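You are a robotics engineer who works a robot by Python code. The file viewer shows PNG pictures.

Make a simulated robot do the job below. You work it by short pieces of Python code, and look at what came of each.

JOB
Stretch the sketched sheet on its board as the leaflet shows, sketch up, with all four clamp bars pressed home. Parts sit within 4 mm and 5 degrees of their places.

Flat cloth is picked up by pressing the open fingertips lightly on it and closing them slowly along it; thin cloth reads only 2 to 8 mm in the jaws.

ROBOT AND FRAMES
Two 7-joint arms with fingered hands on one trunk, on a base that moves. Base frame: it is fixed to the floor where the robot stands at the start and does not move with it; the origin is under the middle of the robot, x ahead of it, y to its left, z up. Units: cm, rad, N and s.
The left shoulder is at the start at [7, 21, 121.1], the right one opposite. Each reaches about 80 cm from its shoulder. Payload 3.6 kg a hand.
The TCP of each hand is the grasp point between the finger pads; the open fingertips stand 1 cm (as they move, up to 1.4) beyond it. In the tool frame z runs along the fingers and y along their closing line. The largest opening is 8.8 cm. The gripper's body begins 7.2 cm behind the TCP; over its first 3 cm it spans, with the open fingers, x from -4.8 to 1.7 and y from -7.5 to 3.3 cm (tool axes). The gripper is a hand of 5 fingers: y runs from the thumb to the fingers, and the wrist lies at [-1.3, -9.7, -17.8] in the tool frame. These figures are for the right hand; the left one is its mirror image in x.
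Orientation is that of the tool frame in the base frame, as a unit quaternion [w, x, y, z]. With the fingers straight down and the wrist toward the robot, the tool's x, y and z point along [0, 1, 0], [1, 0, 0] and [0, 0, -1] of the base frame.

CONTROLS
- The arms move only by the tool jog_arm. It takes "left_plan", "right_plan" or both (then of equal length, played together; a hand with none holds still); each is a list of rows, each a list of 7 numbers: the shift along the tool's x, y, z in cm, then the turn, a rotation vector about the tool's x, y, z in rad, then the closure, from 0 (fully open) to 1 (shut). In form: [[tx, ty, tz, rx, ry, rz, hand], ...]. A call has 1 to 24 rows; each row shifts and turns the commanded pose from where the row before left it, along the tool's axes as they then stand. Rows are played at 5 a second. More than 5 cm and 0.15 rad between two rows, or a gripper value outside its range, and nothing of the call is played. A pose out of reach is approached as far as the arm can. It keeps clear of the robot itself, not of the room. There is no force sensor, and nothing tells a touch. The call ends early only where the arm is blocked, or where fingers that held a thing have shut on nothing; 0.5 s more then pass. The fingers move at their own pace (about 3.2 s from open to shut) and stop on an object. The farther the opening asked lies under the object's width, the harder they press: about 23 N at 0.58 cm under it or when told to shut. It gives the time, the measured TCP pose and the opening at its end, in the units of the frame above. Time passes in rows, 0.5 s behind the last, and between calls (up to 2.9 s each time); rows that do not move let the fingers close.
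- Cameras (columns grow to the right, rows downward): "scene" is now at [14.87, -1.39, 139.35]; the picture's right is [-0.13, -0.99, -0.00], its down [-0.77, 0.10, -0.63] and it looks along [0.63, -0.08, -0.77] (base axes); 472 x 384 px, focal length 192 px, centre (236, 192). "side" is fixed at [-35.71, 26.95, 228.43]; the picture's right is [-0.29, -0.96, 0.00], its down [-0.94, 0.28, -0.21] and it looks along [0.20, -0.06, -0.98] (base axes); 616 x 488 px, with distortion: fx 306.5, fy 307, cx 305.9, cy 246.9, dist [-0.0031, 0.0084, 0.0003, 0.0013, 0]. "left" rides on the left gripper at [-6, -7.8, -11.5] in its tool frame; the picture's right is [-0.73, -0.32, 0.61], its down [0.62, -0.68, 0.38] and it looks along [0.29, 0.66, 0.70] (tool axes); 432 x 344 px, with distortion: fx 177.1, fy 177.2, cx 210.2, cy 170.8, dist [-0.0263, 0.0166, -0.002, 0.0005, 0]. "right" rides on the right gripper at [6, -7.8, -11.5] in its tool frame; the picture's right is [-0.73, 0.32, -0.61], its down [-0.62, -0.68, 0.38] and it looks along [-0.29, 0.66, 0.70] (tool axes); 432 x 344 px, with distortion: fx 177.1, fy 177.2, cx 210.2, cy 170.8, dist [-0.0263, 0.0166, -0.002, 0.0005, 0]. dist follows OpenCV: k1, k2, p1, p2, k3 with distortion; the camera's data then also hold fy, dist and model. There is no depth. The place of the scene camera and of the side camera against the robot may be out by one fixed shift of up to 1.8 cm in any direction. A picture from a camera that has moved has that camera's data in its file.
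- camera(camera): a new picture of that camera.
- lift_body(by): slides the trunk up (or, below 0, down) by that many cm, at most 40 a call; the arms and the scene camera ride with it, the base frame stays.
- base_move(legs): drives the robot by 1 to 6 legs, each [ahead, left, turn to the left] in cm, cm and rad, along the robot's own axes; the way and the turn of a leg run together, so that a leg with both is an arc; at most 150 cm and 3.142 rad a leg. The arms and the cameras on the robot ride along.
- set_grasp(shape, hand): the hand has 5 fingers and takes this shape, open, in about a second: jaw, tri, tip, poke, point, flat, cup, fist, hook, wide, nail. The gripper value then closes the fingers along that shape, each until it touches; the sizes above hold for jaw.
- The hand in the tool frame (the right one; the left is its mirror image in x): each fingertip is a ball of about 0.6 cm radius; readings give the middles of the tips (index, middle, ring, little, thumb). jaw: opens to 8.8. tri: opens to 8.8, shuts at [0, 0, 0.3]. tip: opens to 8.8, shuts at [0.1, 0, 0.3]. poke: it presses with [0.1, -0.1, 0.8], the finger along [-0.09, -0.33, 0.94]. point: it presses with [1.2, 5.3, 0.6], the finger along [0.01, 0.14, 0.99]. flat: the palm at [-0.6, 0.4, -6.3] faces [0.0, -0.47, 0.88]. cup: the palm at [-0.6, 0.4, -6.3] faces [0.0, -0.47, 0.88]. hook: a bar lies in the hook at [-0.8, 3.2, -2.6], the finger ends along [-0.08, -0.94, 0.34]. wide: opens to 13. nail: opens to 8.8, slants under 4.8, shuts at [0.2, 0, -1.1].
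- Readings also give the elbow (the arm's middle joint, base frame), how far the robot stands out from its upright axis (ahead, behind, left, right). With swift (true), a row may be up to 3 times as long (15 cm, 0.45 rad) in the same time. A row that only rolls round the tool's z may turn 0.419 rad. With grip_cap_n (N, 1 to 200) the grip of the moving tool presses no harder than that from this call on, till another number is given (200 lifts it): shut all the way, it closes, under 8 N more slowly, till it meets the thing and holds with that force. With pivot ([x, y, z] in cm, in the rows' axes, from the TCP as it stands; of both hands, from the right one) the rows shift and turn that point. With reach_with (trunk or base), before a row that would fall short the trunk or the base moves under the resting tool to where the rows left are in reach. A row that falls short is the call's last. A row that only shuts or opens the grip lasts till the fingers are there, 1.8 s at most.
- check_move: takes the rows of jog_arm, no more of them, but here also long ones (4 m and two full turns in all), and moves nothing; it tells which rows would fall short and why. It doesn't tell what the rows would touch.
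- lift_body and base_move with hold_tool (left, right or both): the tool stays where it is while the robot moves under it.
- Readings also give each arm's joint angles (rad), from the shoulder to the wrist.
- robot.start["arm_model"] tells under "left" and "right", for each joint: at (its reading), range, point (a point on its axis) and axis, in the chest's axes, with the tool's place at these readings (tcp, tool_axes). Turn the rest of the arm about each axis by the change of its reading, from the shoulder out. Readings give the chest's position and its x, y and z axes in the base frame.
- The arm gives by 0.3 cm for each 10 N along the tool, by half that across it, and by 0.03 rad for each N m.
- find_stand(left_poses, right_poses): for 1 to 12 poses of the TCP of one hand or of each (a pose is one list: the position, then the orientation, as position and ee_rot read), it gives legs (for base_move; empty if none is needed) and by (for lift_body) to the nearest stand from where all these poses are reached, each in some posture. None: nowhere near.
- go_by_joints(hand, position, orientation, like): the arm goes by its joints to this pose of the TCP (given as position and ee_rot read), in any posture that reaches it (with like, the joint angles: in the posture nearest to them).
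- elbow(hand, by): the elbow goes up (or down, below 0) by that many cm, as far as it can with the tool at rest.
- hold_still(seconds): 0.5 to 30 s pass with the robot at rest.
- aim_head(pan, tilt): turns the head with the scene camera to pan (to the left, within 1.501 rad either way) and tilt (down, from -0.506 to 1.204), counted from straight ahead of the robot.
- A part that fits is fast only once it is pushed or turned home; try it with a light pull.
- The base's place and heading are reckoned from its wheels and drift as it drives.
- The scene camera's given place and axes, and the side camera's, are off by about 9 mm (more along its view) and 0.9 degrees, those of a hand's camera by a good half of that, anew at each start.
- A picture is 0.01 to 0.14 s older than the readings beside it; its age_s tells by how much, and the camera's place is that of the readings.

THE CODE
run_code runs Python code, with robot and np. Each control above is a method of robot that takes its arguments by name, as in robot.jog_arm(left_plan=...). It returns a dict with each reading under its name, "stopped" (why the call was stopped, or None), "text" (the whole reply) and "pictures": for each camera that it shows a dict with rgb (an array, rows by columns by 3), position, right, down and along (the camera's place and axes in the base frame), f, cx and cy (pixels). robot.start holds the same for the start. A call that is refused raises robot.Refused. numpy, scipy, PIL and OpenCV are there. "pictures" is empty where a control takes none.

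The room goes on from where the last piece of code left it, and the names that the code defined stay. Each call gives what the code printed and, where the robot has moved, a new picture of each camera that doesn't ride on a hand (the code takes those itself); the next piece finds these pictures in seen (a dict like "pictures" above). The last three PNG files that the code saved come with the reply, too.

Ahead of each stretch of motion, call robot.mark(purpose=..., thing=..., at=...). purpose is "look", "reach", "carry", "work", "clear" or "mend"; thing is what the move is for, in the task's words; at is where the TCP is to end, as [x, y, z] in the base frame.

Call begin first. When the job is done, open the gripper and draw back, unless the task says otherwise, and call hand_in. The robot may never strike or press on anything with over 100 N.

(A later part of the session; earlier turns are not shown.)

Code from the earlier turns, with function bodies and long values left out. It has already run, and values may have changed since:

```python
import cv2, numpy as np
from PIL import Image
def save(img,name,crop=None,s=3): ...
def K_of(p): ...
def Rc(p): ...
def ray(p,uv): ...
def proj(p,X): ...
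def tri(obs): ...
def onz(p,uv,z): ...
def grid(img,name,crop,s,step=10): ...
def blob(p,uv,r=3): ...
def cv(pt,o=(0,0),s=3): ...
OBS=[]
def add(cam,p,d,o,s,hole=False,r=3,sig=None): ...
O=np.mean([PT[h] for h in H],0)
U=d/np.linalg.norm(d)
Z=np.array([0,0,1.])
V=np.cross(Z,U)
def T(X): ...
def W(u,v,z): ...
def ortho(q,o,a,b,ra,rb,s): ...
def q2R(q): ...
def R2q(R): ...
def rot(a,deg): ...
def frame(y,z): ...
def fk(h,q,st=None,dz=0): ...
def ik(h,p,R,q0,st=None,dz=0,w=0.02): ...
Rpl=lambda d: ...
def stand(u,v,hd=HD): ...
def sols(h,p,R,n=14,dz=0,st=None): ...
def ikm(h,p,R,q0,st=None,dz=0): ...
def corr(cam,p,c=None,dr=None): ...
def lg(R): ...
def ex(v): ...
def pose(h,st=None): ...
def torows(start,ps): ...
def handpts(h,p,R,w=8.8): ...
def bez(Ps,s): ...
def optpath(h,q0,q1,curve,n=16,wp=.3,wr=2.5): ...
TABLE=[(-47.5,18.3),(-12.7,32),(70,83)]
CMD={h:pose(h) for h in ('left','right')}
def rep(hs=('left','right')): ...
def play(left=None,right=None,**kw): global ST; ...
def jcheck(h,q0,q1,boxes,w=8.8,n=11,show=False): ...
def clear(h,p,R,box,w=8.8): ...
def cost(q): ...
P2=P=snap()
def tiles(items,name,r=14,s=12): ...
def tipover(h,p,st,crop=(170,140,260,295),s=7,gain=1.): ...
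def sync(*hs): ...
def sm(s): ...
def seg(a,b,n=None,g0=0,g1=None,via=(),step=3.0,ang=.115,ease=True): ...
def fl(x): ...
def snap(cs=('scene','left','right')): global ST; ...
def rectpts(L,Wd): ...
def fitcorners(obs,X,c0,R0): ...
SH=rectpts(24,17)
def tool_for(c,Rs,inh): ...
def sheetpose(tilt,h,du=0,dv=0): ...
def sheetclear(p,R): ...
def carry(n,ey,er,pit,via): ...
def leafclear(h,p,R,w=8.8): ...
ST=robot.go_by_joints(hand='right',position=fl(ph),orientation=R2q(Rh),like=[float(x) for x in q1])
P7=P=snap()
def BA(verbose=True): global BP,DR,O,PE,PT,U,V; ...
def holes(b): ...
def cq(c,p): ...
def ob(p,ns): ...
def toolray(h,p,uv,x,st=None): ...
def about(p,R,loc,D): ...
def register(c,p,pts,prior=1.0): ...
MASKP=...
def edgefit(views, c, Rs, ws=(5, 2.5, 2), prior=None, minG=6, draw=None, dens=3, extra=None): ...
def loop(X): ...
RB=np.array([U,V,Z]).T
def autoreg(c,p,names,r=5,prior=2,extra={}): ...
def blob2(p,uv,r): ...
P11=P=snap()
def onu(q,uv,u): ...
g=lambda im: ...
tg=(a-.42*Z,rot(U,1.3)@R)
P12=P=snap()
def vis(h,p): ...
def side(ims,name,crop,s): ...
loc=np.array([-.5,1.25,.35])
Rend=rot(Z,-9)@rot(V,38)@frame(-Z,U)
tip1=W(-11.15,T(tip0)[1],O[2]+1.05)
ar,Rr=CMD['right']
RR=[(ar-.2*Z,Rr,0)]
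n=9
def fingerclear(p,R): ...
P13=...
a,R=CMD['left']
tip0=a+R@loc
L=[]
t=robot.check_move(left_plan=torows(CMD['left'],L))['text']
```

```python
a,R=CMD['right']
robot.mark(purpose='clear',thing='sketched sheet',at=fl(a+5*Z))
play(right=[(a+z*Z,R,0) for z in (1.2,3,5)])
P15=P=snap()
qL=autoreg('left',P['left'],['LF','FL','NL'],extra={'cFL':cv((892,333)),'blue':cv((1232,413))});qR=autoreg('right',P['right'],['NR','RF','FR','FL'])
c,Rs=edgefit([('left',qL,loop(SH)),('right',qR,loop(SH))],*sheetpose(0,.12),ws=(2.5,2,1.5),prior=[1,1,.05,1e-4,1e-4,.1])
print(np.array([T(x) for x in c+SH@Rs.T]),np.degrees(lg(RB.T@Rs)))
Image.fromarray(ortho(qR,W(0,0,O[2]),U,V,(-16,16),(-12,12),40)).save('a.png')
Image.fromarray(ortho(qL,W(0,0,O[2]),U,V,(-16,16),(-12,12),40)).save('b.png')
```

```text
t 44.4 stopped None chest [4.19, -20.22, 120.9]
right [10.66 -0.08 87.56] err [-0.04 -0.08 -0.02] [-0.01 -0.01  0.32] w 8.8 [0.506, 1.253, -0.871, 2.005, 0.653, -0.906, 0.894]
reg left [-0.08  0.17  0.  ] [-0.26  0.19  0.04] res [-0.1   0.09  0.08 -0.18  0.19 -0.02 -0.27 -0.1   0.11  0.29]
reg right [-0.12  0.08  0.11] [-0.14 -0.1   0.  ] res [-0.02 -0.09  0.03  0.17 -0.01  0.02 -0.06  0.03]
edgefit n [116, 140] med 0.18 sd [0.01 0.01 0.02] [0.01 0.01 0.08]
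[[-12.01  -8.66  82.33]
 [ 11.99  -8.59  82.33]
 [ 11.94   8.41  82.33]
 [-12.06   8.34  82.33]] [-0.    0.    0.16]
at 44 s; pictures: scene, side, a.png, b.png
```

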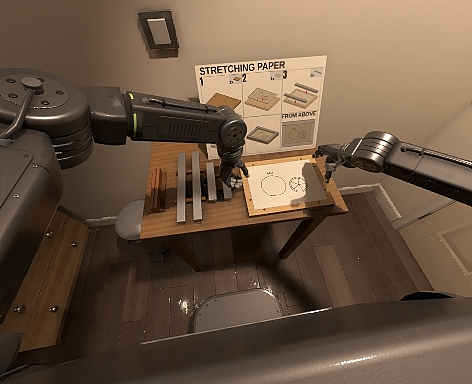

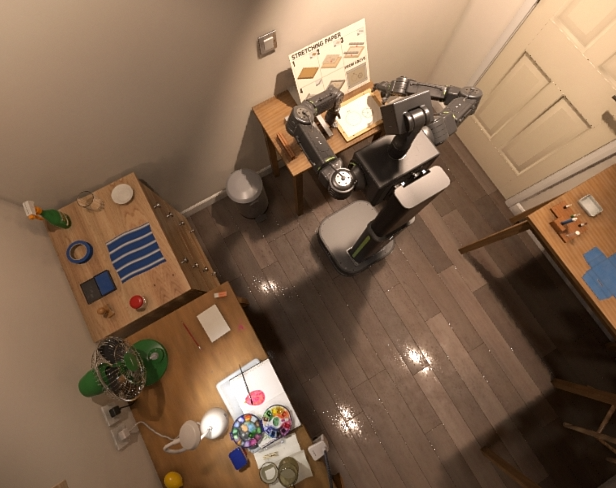

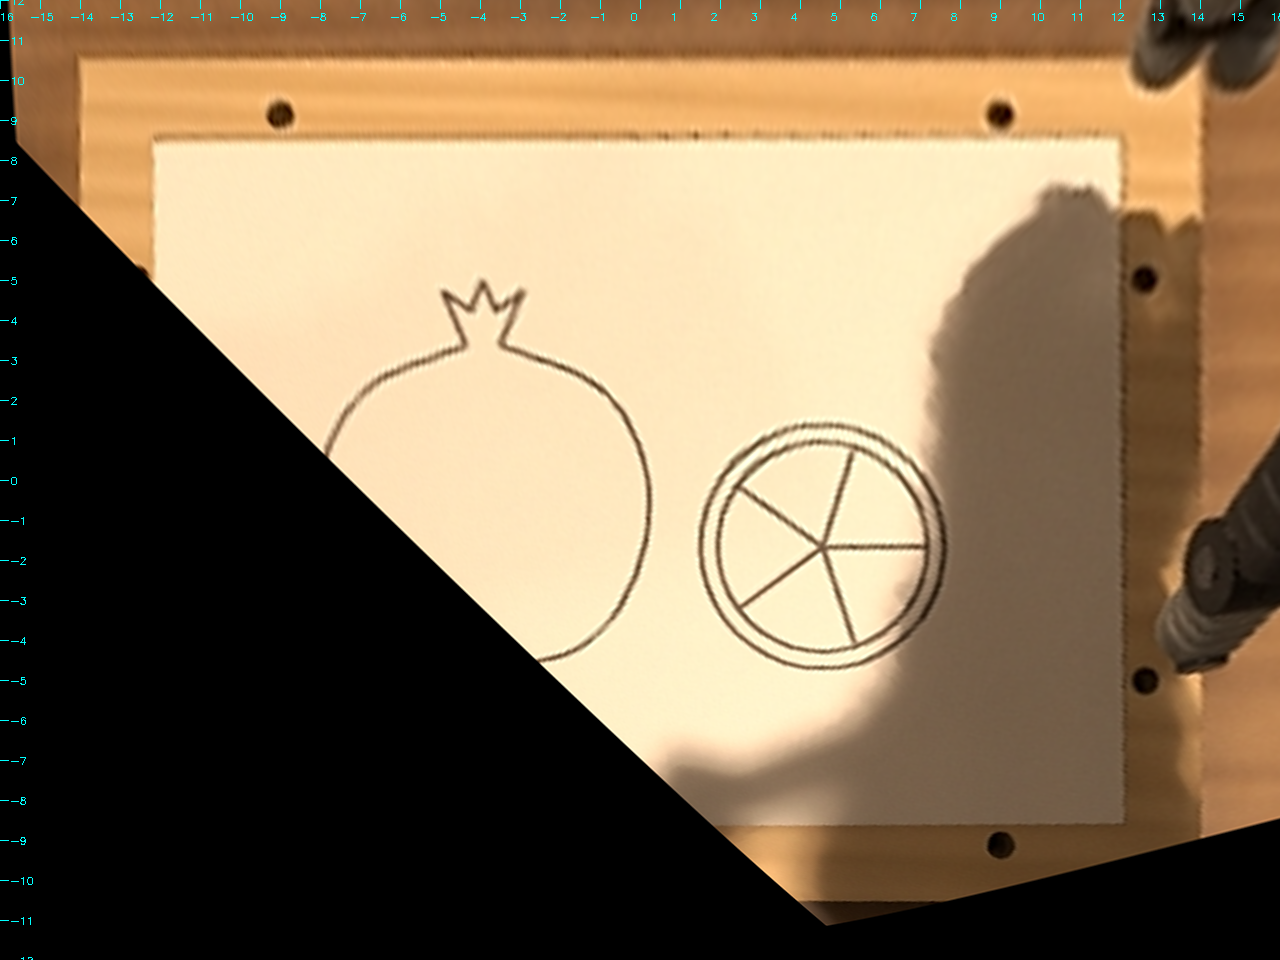

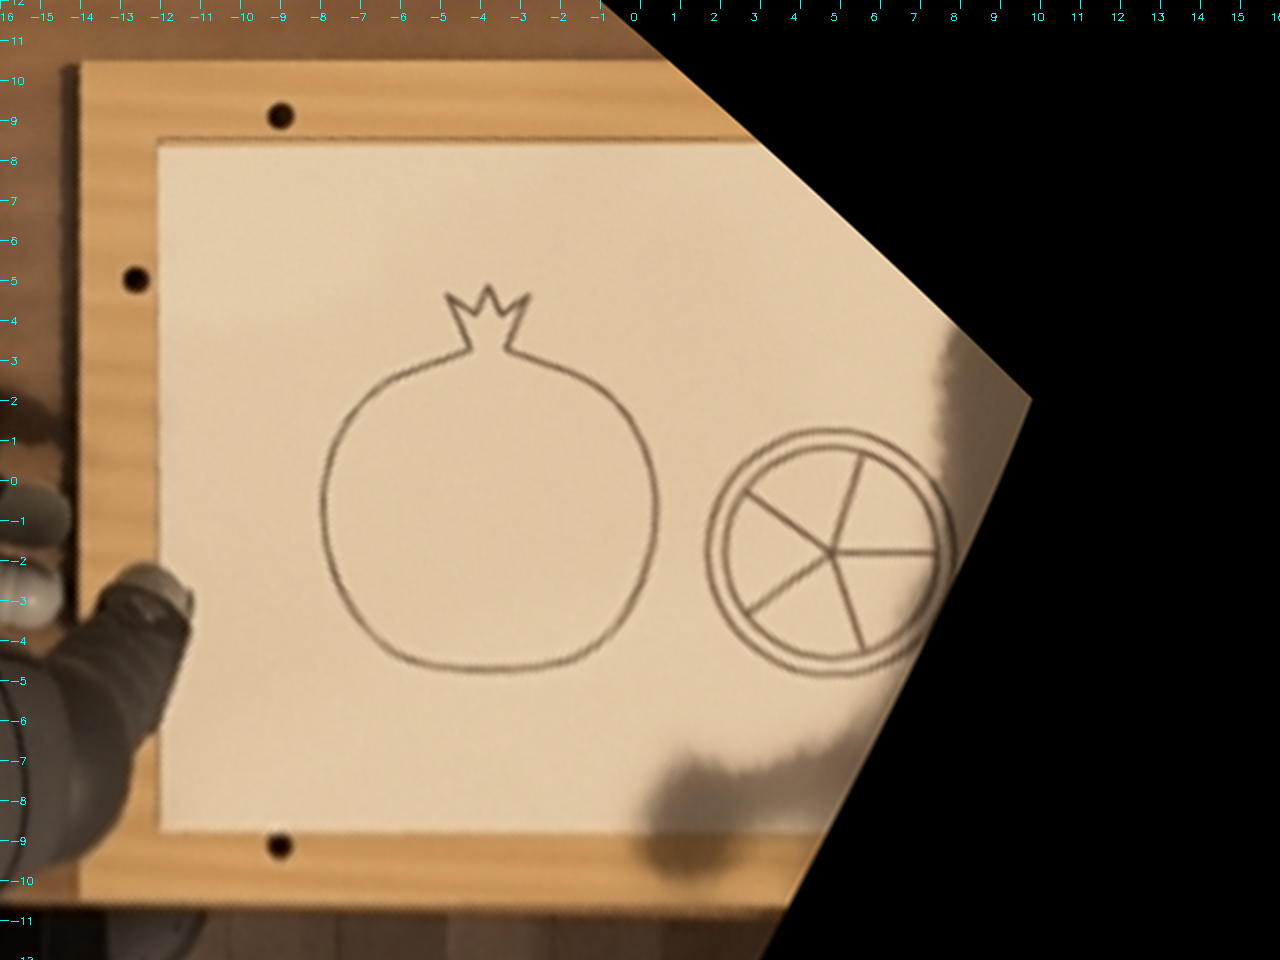

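```python
for cam,p,ns in (('left',P15['left'],['LF','FL','NL']),('right',P15['right'],['NR','RF','FR','FL','RN']),('right',P11['right'],['NR','RF'])):
    q=cq(cam,p)
    for n in ns: OBS.append((cam,p,n,blob2(p,proj(q,PT[n])[0],int(np.clip(.3*177/((PT[n]-q['position'])@q['along'])*1.3+1.5,2,9))),.25))
add('left',P15['left'],dict(cFL=(892,333),blue=(1232,413),C_fl=(645,66),C_fr=(700,111),D_fl=(762,160),D_fr=(822,209),A_nl=(202,389),A_nr=(234,418)),(0,0),3)
BA();RB=np.array([U,V,Z]).T
for k in PT:
    if k[1]=='_': print(k,T(PT[k]))
grid(g(P13['left']['rgb']),'a.png',(0,0,250,170),5)
grid(g(P15['left']['rgb']),'b.png',(300,0,432,60),9)
grid(g(P7['left']['rgb']),'c.png',(300,0,432,200),6)
```

```text
scene [-1.13  0.71  1.58] [-1.25 -0.25  0.39]
left [0.   0.4  0.08] [ 0.17 -0.28 -0.06]
right [ 0.28 -0.76 -0.6 ] [ 0.28 -0.04  0.41]
side [-0.65 -0.16  0.4 ] [ 0.15  0.06 -0.39]
rms 0.5046571522548384 4.071609412889984 board [ 56.47 -28.37  82.12   0.26   9.11  12.6 ] 14.98049337438667 drift [-0.16  0.28] 0.2127426998507387
sd [0.07 0.06 0.07]
A_fl [-35.48  18.28  82.95]
A_fr [-33.    18.02  83.04]
A_nl [-35.87  -9.45  82.94]
A_nr [-33.4   -9.49  82.9 ]
B_fl [-30.52  18.15  82.86]
B_fr [-28.06  17.96  82.94]
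B_nl [-30.91  -9.53  82.85]
B_nr [-28.45  -9.57  82.8 ]
C_fl [-25.52  11.83  83.04]
C_fr [-23.16  11.84  82.91]
C_nl [-25.79  -3.5   82.89]
C_nr [-23.38  -3.51  82.87]
D_fl [-20.55  11.76  83.05]
D_fr [-18.13  11.74  83.  ]
D_nl [-20.82  -3.55  82.91]
D_nr [-18.37  -3.54  82.8 ]
at 44 s; pictures: a.png, b.png, c.png
```

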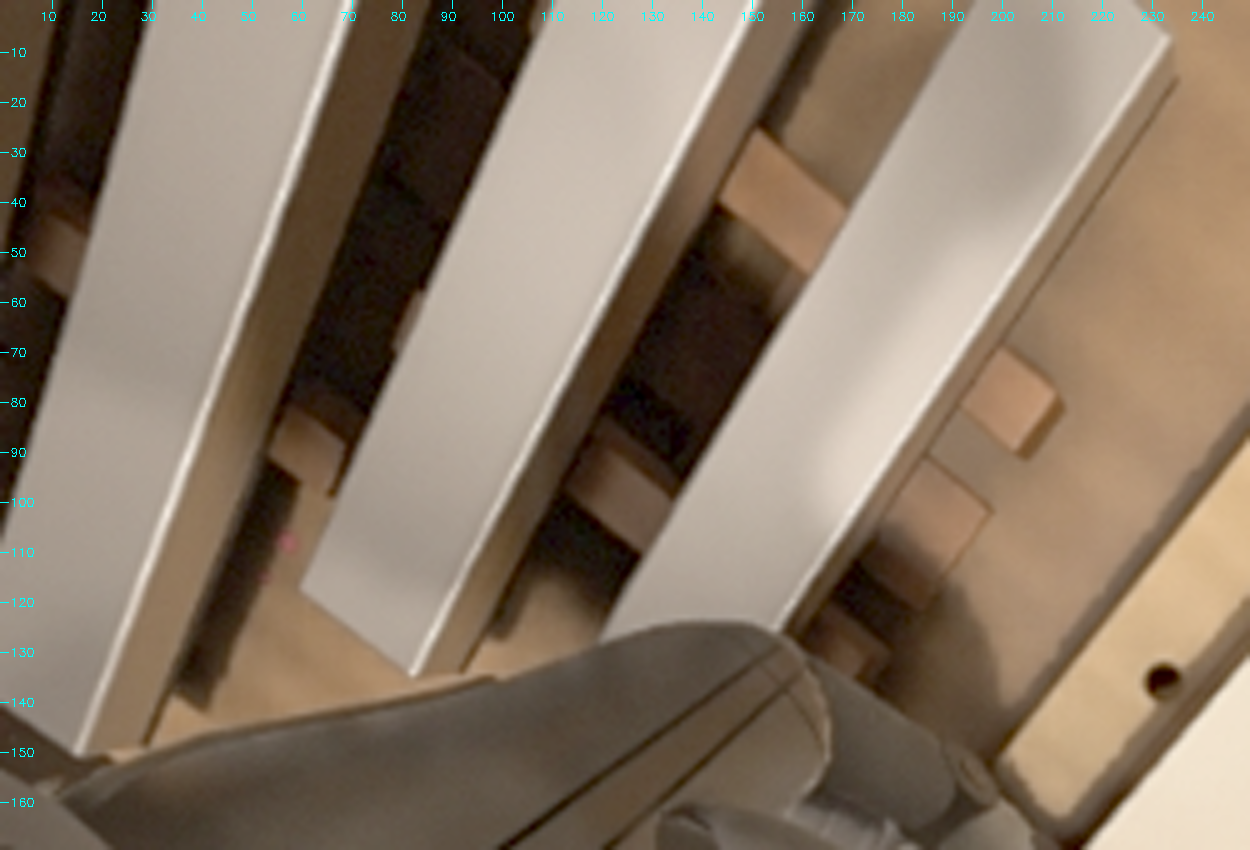

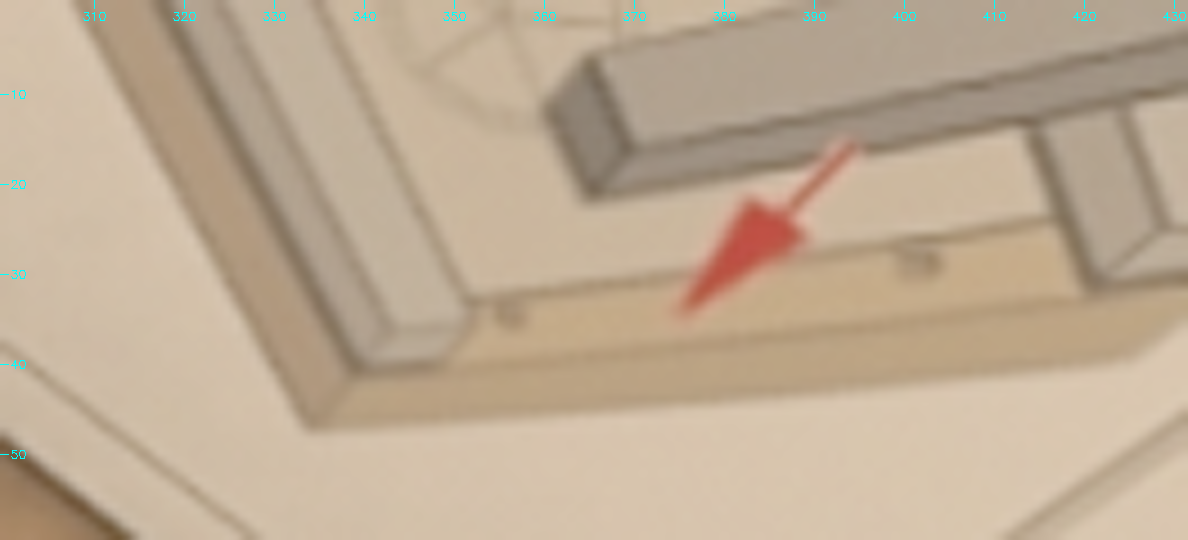

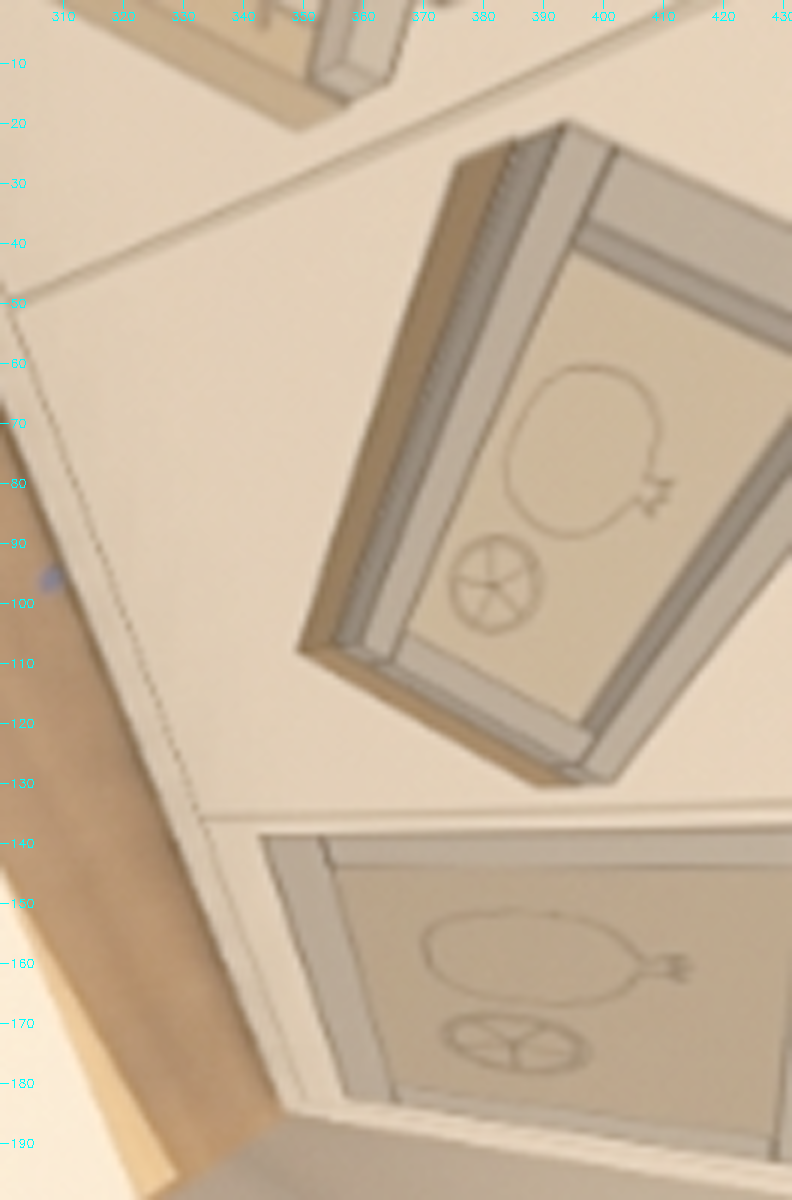

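```python
q=cq('left',P2['left'])
def onv(q,uv,vv):
    o,v=ray(q,uv);return T(o+v*(vv-(o-O)@V)/(v@V))
print(onv(q,cv((260,1135),(175,155),7),-9.45),onv(q,cv((198,1163),(175,155),7),-9.45))
q=cq('left',P15['left']);print(onu(q,cv((700,111)),-23.16),onu(q,cv((708,130)),-23.16))
LB=rectpts(27.6,2.4);SB=rectpts(15.35,2.4)
def barinit(n):
    X=np.array([PT[n+'_'+k] for k in('nl','nr','fl','fr')]);c=X.mean(0);c[2]=82.92;d=X[0]+X[1]-X[2]-X[3];d[2]=0;d/=np.linalg.norm(d)
    return c,np.array([-d,np.cross(Z,-d),Z]).T
BARS={n:barinit(n) for n in 'ABCD'}
for n,(c,R) in BARS.items(): print(n,T(c),np.degrees(lg(RB.T@R)))
def grasp_for(c,Rb,h='right'):
    R=frame(Rb[:,1] if h=='right' else -Rb[:,1],-Z);return c+(.3 if h=='right' else -.3)*R[:,0]-.2*Z,R
sync()
gp,gR=grasp_for(*BARS['A'])
park=(W(-47,-13,94),rot(Z,-45)@frame(V,-Z))
n=24
L=seg(CMD['left'],park,19,.85,via=[W(-25,-3,96)]);L+=[L[-1]]*(n-len(L))
RR=seg(CMD['right'],(gp+3.5*Z,gR),19,0,.63,via=[W(-12,0,92)]);RR=[(*CMD['right'],0)]*(n-len(RR))+RR
def handgap(a,b):
    X,r=handpts('left',*a[:2]);Y,s=handpts('right',*b[:2]);return (np.linalg.norm(X[:,None]-Y[None],axis=2)-r[:,None]-s[None]).min()
print(min(handgap(a,b) for a,b in zip(L,RR)),min(clear('left',p,R,TABLE,1.4) for p,R,_ in L),min(clear('right',p,R,TABLE,4) for p,R,_ in RR))
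def chk(left=None,right=None):
    a={h+'_plan':torows(CMD[h],ps) for h,ps in (('left',left),('right',right)) if ps}
    print('max step',[(np.linalg.norm(np.array(v)[:,:3],axis=1).max().round(2),np.linalg.norm(np.array(v)[:,3:6],axis=1).max().round(3)) for v in a.values()])
    t=robot.check_move(**a)['text'];print('\n'.join(l for l in t.split('\n') if 'fingertips' not in l));return t.startswith('every')
chk(L,RR)
for h,ps in (('left',L),('right',RR)):
    q=np.array(ST[h+'_joint angles']);o=[]
    for p,R,_ in ps: q,e=ik(h,p,R,q,w=.1);o.append(q)
    print(np.array(o)[2::3])
```

```text
[-35.86  -9.45  82.97] [-35.91  -9.45  81.88]
[-23.16  11.81  82.95] [-23.16  11.9   81.64]
A [-34.44   4.34  82.92] [ 0.    0.   89.17]
B [-29.48   4.26  82.92] [ 0.    0.   89.18]
C [-24.47   4.16  82.92] [ 0.    0.   89.08]
D [-19.47   4.1   82.92] [ 0.    0.   89.05]
11.508360258800698 3.55406684489441 2.2200000000000015
max step [(np.float64(2.5), np.float64(0.15)), (np.float64(2.99), np.float64(0.102))]
every row is in reach
[[ 1.67  0.16 -2.07  1.53  1.66 -1.06  2.51]
 [ 1.78  0.29 -2.13  1.77  1.49 -1.01  2.32]
 [ 1.9   0.48 -2.22  2.04  1.25 -0.92  2.08]
 [ 2.02  0.74 -2.39  2.27  0.97 -0.79  1.75]
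 [ 2.14  1.09 -2.57  2.39  0.87 -0.65  1.16]
 [ 2.18  1.53 -2.57  2.4   1.16 -0.67  0.26]
 [ 2.18  1.63 -2.54  2.39  1.26 -0.71  0.04]
 [ 2.18  1.63 -2.54  2.39  1.26 -0.71  0.04]]
[[ 0.51  1.24 -0.87  1.99  0.66 -0.91  0.89]
 [ 0.53  1.22 -0.88  2.01  0.67 -0.92  0.85]
 [ 0.6   1.12 -0.92  2.04  0.72 -0.96  0.68]
 [ 0.72  0.95 -1.    2.02  0.81 -1.01  0.46]
 [ 0.83  0.73 -1.09  1.89  0.93 -1.03  0.2 ]
 [ 0.93  0.47 -1.17  1.65  1.08 -1.03 -0.11]
 [ 0.99  0.22 -1.2   1.33  1.24 -1.03 -0.46]
 [ 1.03 -0.   -1.2   0.99  1.36 -1.06 -0.77]]
at 44 s; pictures: scene, side
```

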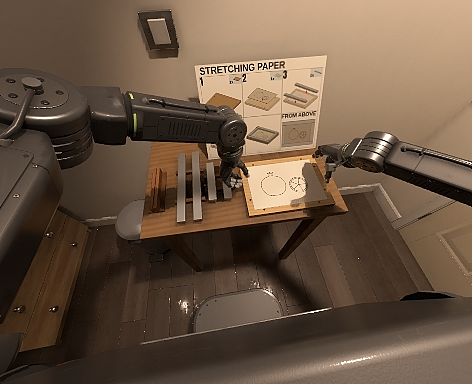

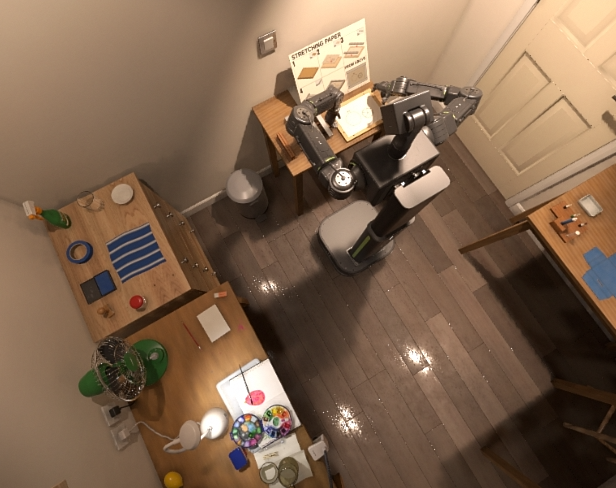

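```python
park=(W(-52,-7,93),rot(Z,-45)@frame(V,-Z))
L=seg(CMD['left'],park,21,.85,via=[W(-28,-1,95)]);L+=[L[-1]]*(n-len(L))
print(min(handgap(a,b) for a,b in zip(L,RR)),min(clear('left',p,R,TABLE,1.4) for p,R,_ in L))
if chk(L,RR) and min(handgap(a,b) for a,b in zip(L,RR))>6:
    robot.mark(purpose='reach',thing='first long clamp bar',at=fl(gp))
    play(L,RR)
    P16=P=snap();rep()
    qL,qR=cq('left',P['left']),cq('right',P['right'])
    for nm,vs in (('R',[('right',qR,loop(LB))]),('L',[('left',qL,loop(LB))])):
        c,Rb=edgefit(vs,*BARS['A'],ws=(4,2.5,1.5),prior=[1,1,.05,1e-3,1e-3,.1],draw=[nm+'.png']);print(T(c),np.degrees(lg(RB.T@Rb)))
```

```text
9.905942563916746 3.447582544106228
max step [(np.float64(2.4), np.float64(0.135)), (np.float64(2.99), np.float64(0.102))]
every row is in reach
t 50.5 stopped None chest [4.08, -19.74, 120.96]
left [-52.15  -6.99  92.82] err [-0.15  0.01 -0.18] [-0.47  0.13  0.02] w 1.41 [1.81, 1.513, -2.171, 2.1, 1.583, -0.621, -0.293]
right [-34.48   4.05  86.33] err [-0.03  0.01  0.11] [-0.16  0.33 -0.25] w 3.15 [1.035, 0.01, -1.201, 1.019, 1.361, -1.065, -0.756]
t 50.5 stopped None chest [4.08, -19.74, 120.96]
left [-52.15  -6.99  92.82] err [-0.15  0.01 -0.18] [-0.47  0.13  0.02] w 1.41 [1.81, 1.513, -2.171, 2.1, 1.583, -0.621, -0.293]
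right [-34.48   4.05  86.33] err [-0.03  0.01  0.11] [-0.16  0.33 -0.25] w 3.15 [1.035, 0.01, -1.201, 1.019, 1.361, -1.065, -0.756]
edgefit n [107] med 0.29 sd [0.02 0.01 0.02] [0.06 0.06 0.14]
[-34.65   4.38  83.1 ] [ 0.02 -0.01 89.25]
edgefit n [138] med 0.26 sd [0.05 0.03 0.04] [0.06 0.06 0.26]
[-34.64   4.18  82.96] [ 0.01 -0.02 89.58]
at 51 s; pictures: scene, side, R.png, L.png
```

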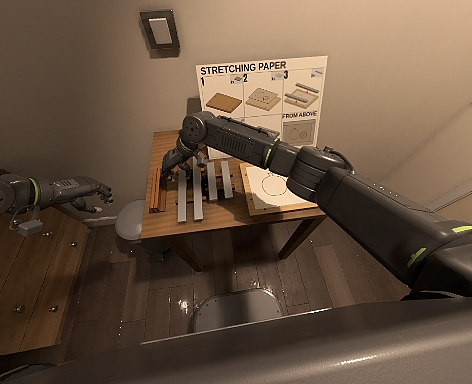

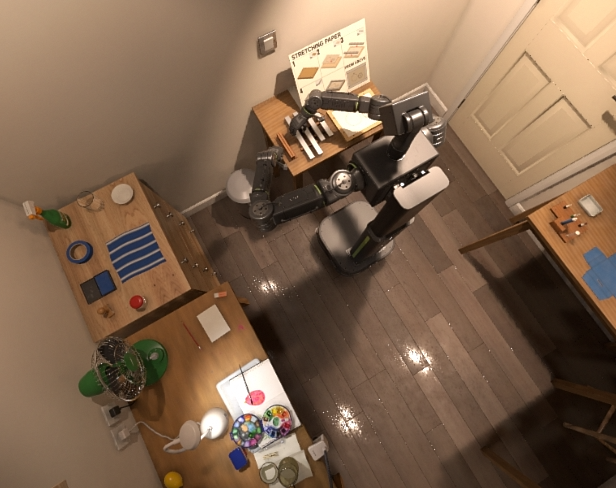

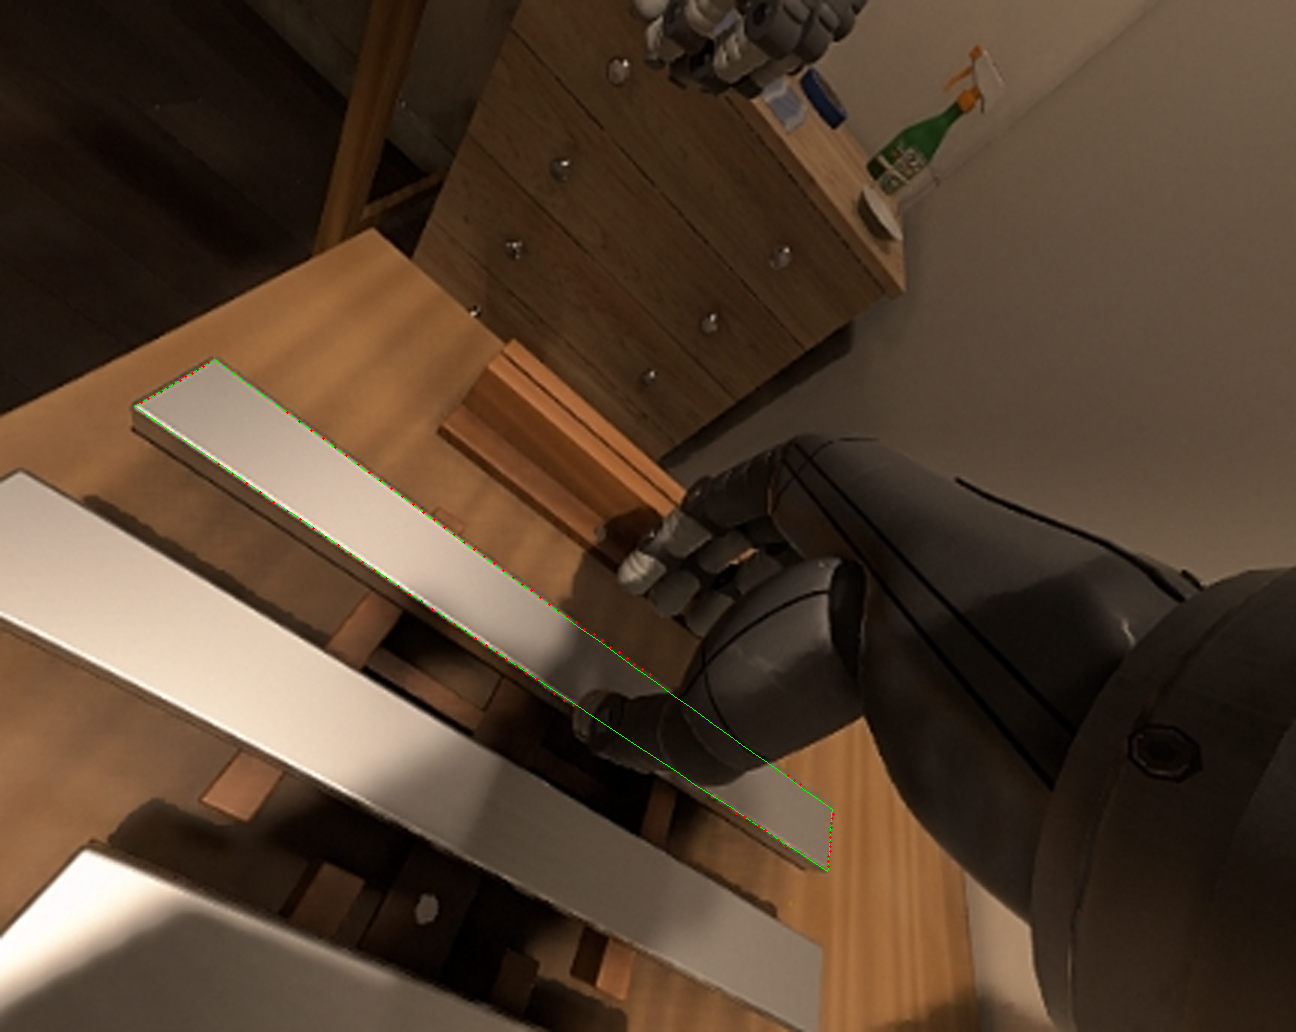

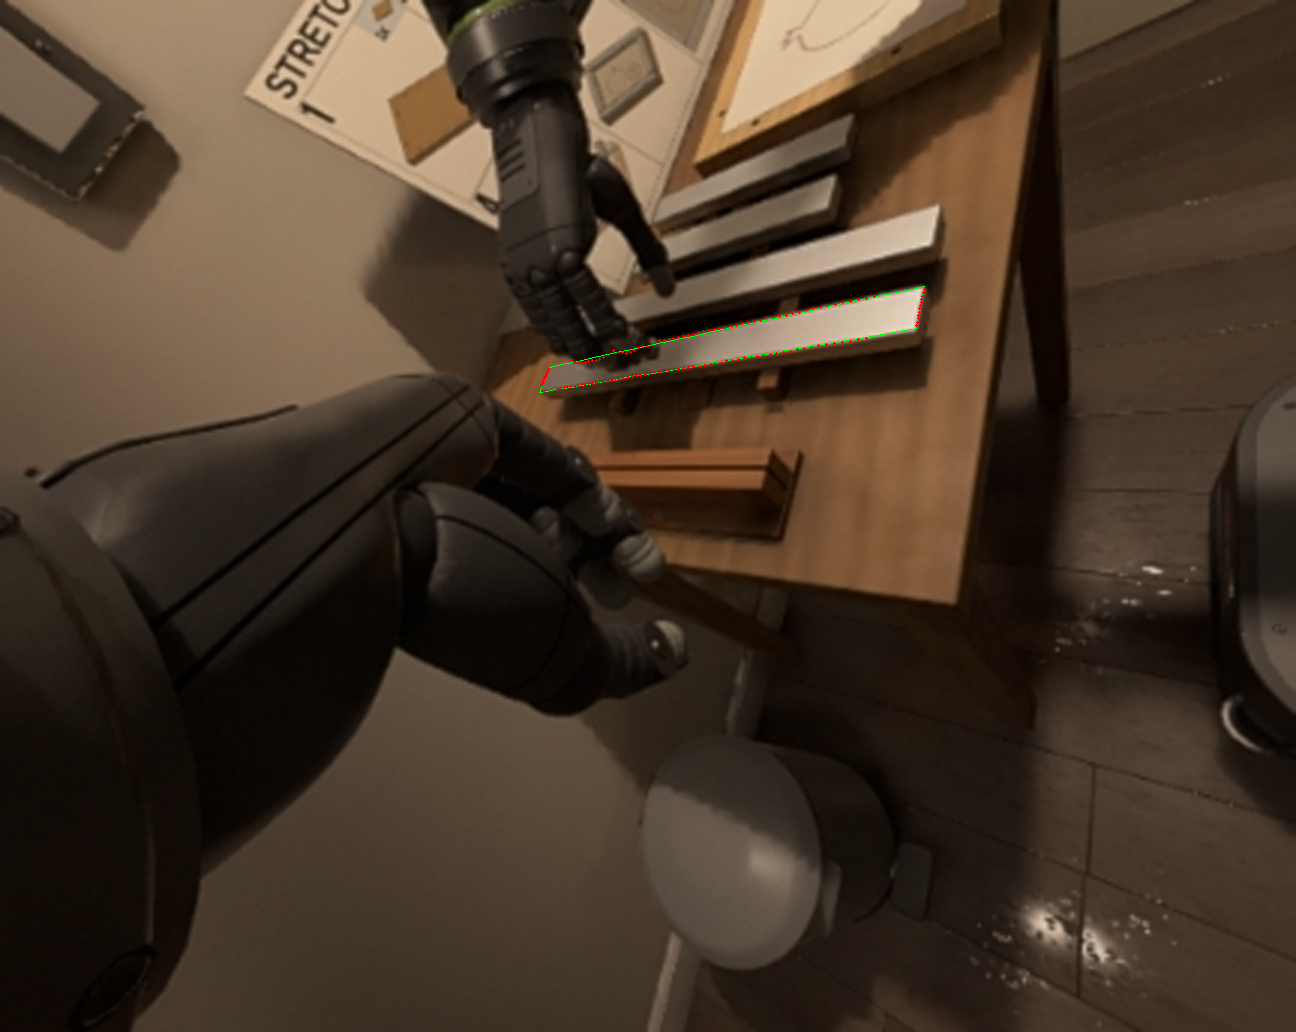

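```python
add('right',P16['right'],dict(A_nl=(215,357),A_nr=(135,404),A_fl=(833,810),A_fr=(828,871),B_nl=(20,468),B_fl=(824,947),tNL=(373,227)),(0,0),3)
sync('right')
gp,gR=grasp_for(W(-34.6,4.35,82.92),BARS['A'][1])
robot.mark(purpose='reach',thing='first long clamp bar',at=fl(gp))
ps=seg(CMD['right'],(gp,gR),5,.63)+[(gp,gR,.63),(gp,gR,1.)]
play(right=ps)
P17=P=snap();print(ST['right_fingertips'])
qL,qR=cq('left',P['left']),cq('right',P['right'])
c,Rb=edgefit([('right',qR,loop(LB))],W(-34.6,4.35,83.05),BARS['A'][1],ws=(4,2.5,1.5),prior=[1,1,1,.1,.03,.1],draw=['R.png']);print(T(c),np.degrees(lg(RB.T@Rb)))
a,R=pose('right');inh=(R.T@(c-a),R.T@Rb);print(*inh,sep='\n')
grid(g(P['left']['rgb']),'L.png',(160,40,330,170),7)
```

```text
t 53.5 stopped None chest [4.1, -19.82, 121.1]
right [-34.67   4.06  82.71] err [-0.07  0.01 -0.01] [ 0.26 -0.2   0.33] w 1.62 [1.009, -0.023, -1.25, 0.908, 1.41, -0.981, -0.86]
[[0.63, 1.52, 0.38], [-0.85, 1.49, 0.24], [-2.26, 1.42, 0.07], [-3.55, 1.02, -0.97], [0.24, -1.67, 0.26]]
edgefit n [46] med 0.48 sd [0.13 0.33 0.18] [1.57 1.3  0.92]
[-34.7    4.62  83.12] [-0.47  0.41 88.85]
[-0.56  0.03 -0.4 ]
[[-1.   -0.01 -0.01]
 [-0.01  1.    0.  ]
 [ 0.01  0.   -1.  ]]
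at 53 s; pictures: scene, side, R.png, L.png
```

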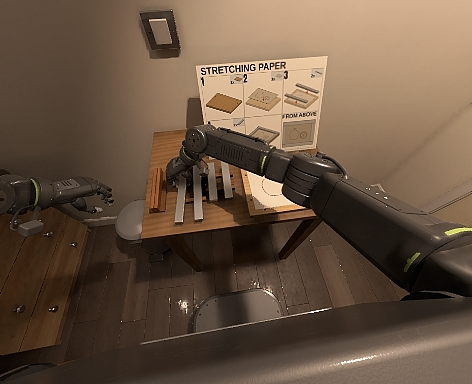

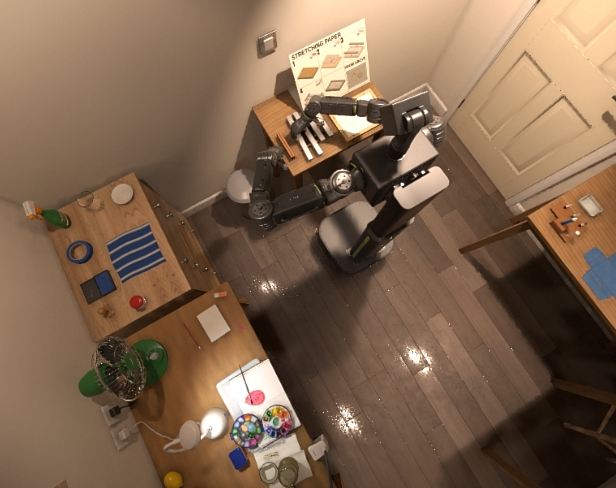

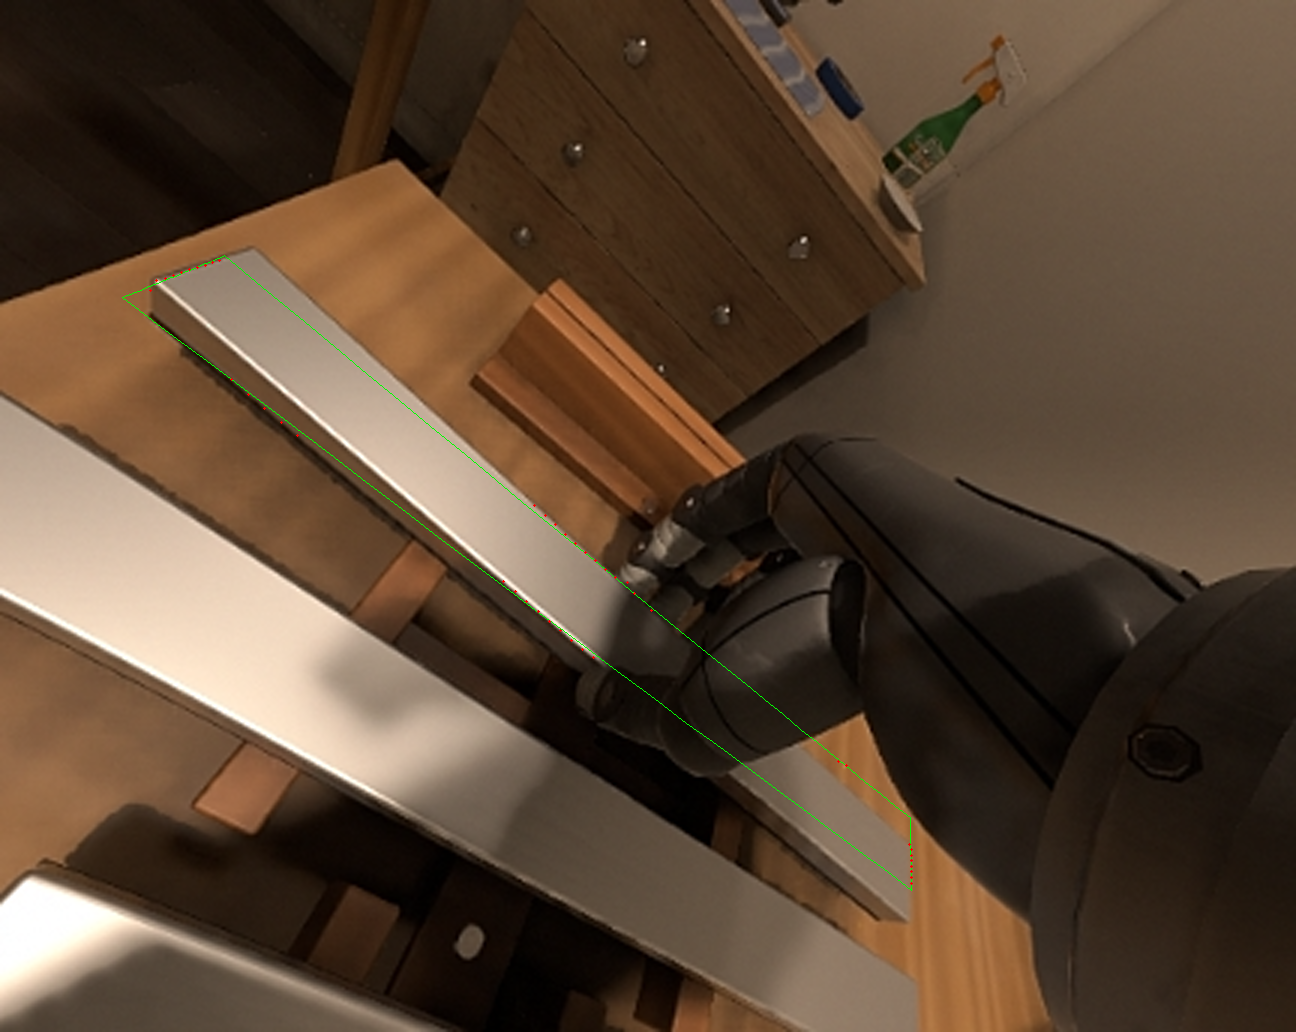

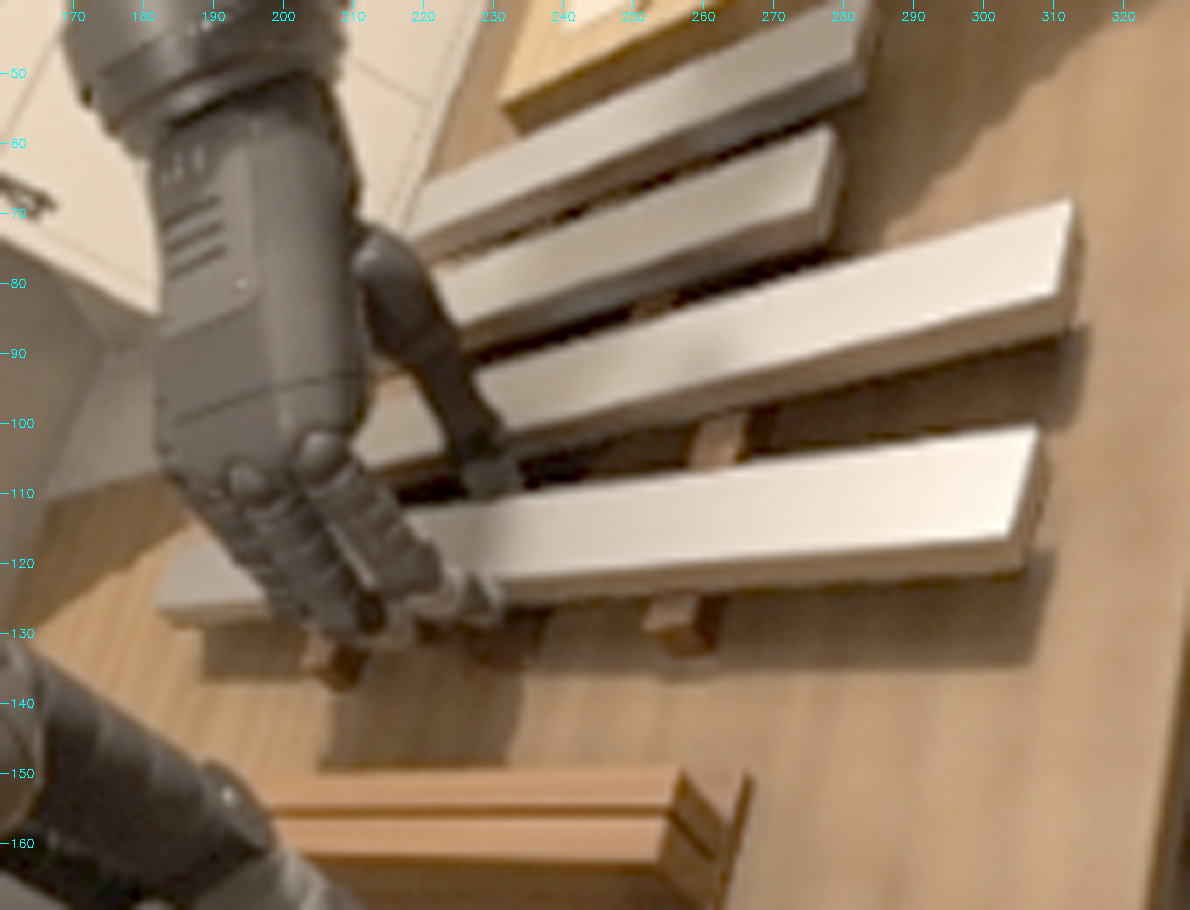

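```python
a,R=CMD['right']
robot.mark(purpose='carry',thing='first long clamp bar',at=fl(W(0,9.1,83.3)))
play(right=seg((a,R),(a+5*Z-1.0*V,R),5,1.,via=[a+3*Z]))
P18=P=snap();print(ST['right_fingertips'])
qL,qR=cq('left',P['left']),cq('right',P['right'])
MASKP['right']=np.array([(612,570),(640,525),(700,480),(810,425),(880,435),(1200,560),(1296,560),(1296,1032),(1020,1032),(1020,930),(910,830),(855,730),(720,785),(600,750),(570,710),(575,670),(620,655),(612,610)])/3
a,R=pose('right')
c,Rb,e=fitcorners([(qR,[0,1,2,3],[cv(x) for x in [(156,280),(911,905),(912,838),(254,246)]])],LB,a+.3*Z,BARS['A'][1]);print(e,T(c))
c,Rb=edgefit([('right',qR,loop(LB))],c,Rb,ws=(4,2.5,1.5),prior=[1,1,1,.1,.1,.1],draw=['R.png']);print(T(c),np.degrees(lg(RB.T@Rb)))
inh=(R.T@(c-a),R.T@Rb);print(*inh,sep='\n')
grid(g(P['left']['rgb']),'L.png',(150,20,330,170),7)
```

```text
t 55.1 stopped None chest [4.12, -19.83, 121.1]
right [-34.6    2.87  87.79] err [ 0.01 -0.18  0.07] [ 0.26 -0.2   0.22] w 1.66 [1.054, 0.054, -1.243, 1.129, 1.368, -1.052, -0.679]
[[0.42, 1.51, 0.37], [-0.85, 1.49, 0.24], [-2.27, 1.33, 0.1], [-3.55, 1.02, -0.97], [0.12, -1.82, 0.17]]
1.178943860443212 [-34.78   3.27  88.24]
edgefit n [104] med 0.15 sd [0.07 0.15 0.08] [0.76 0.88 0.5 ]
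[-34.52   3.32  88.24] [ 0.1   1.34 84.09]
[-0.46 -0.07 -0.45]
[[-1.   -0.09 -0.02]
 [-0.09  1.   -0.01]
 [ 0.02 -0.01 -1.  ]]
at 55 s; pictures: scene, side, R.png, L.png
```

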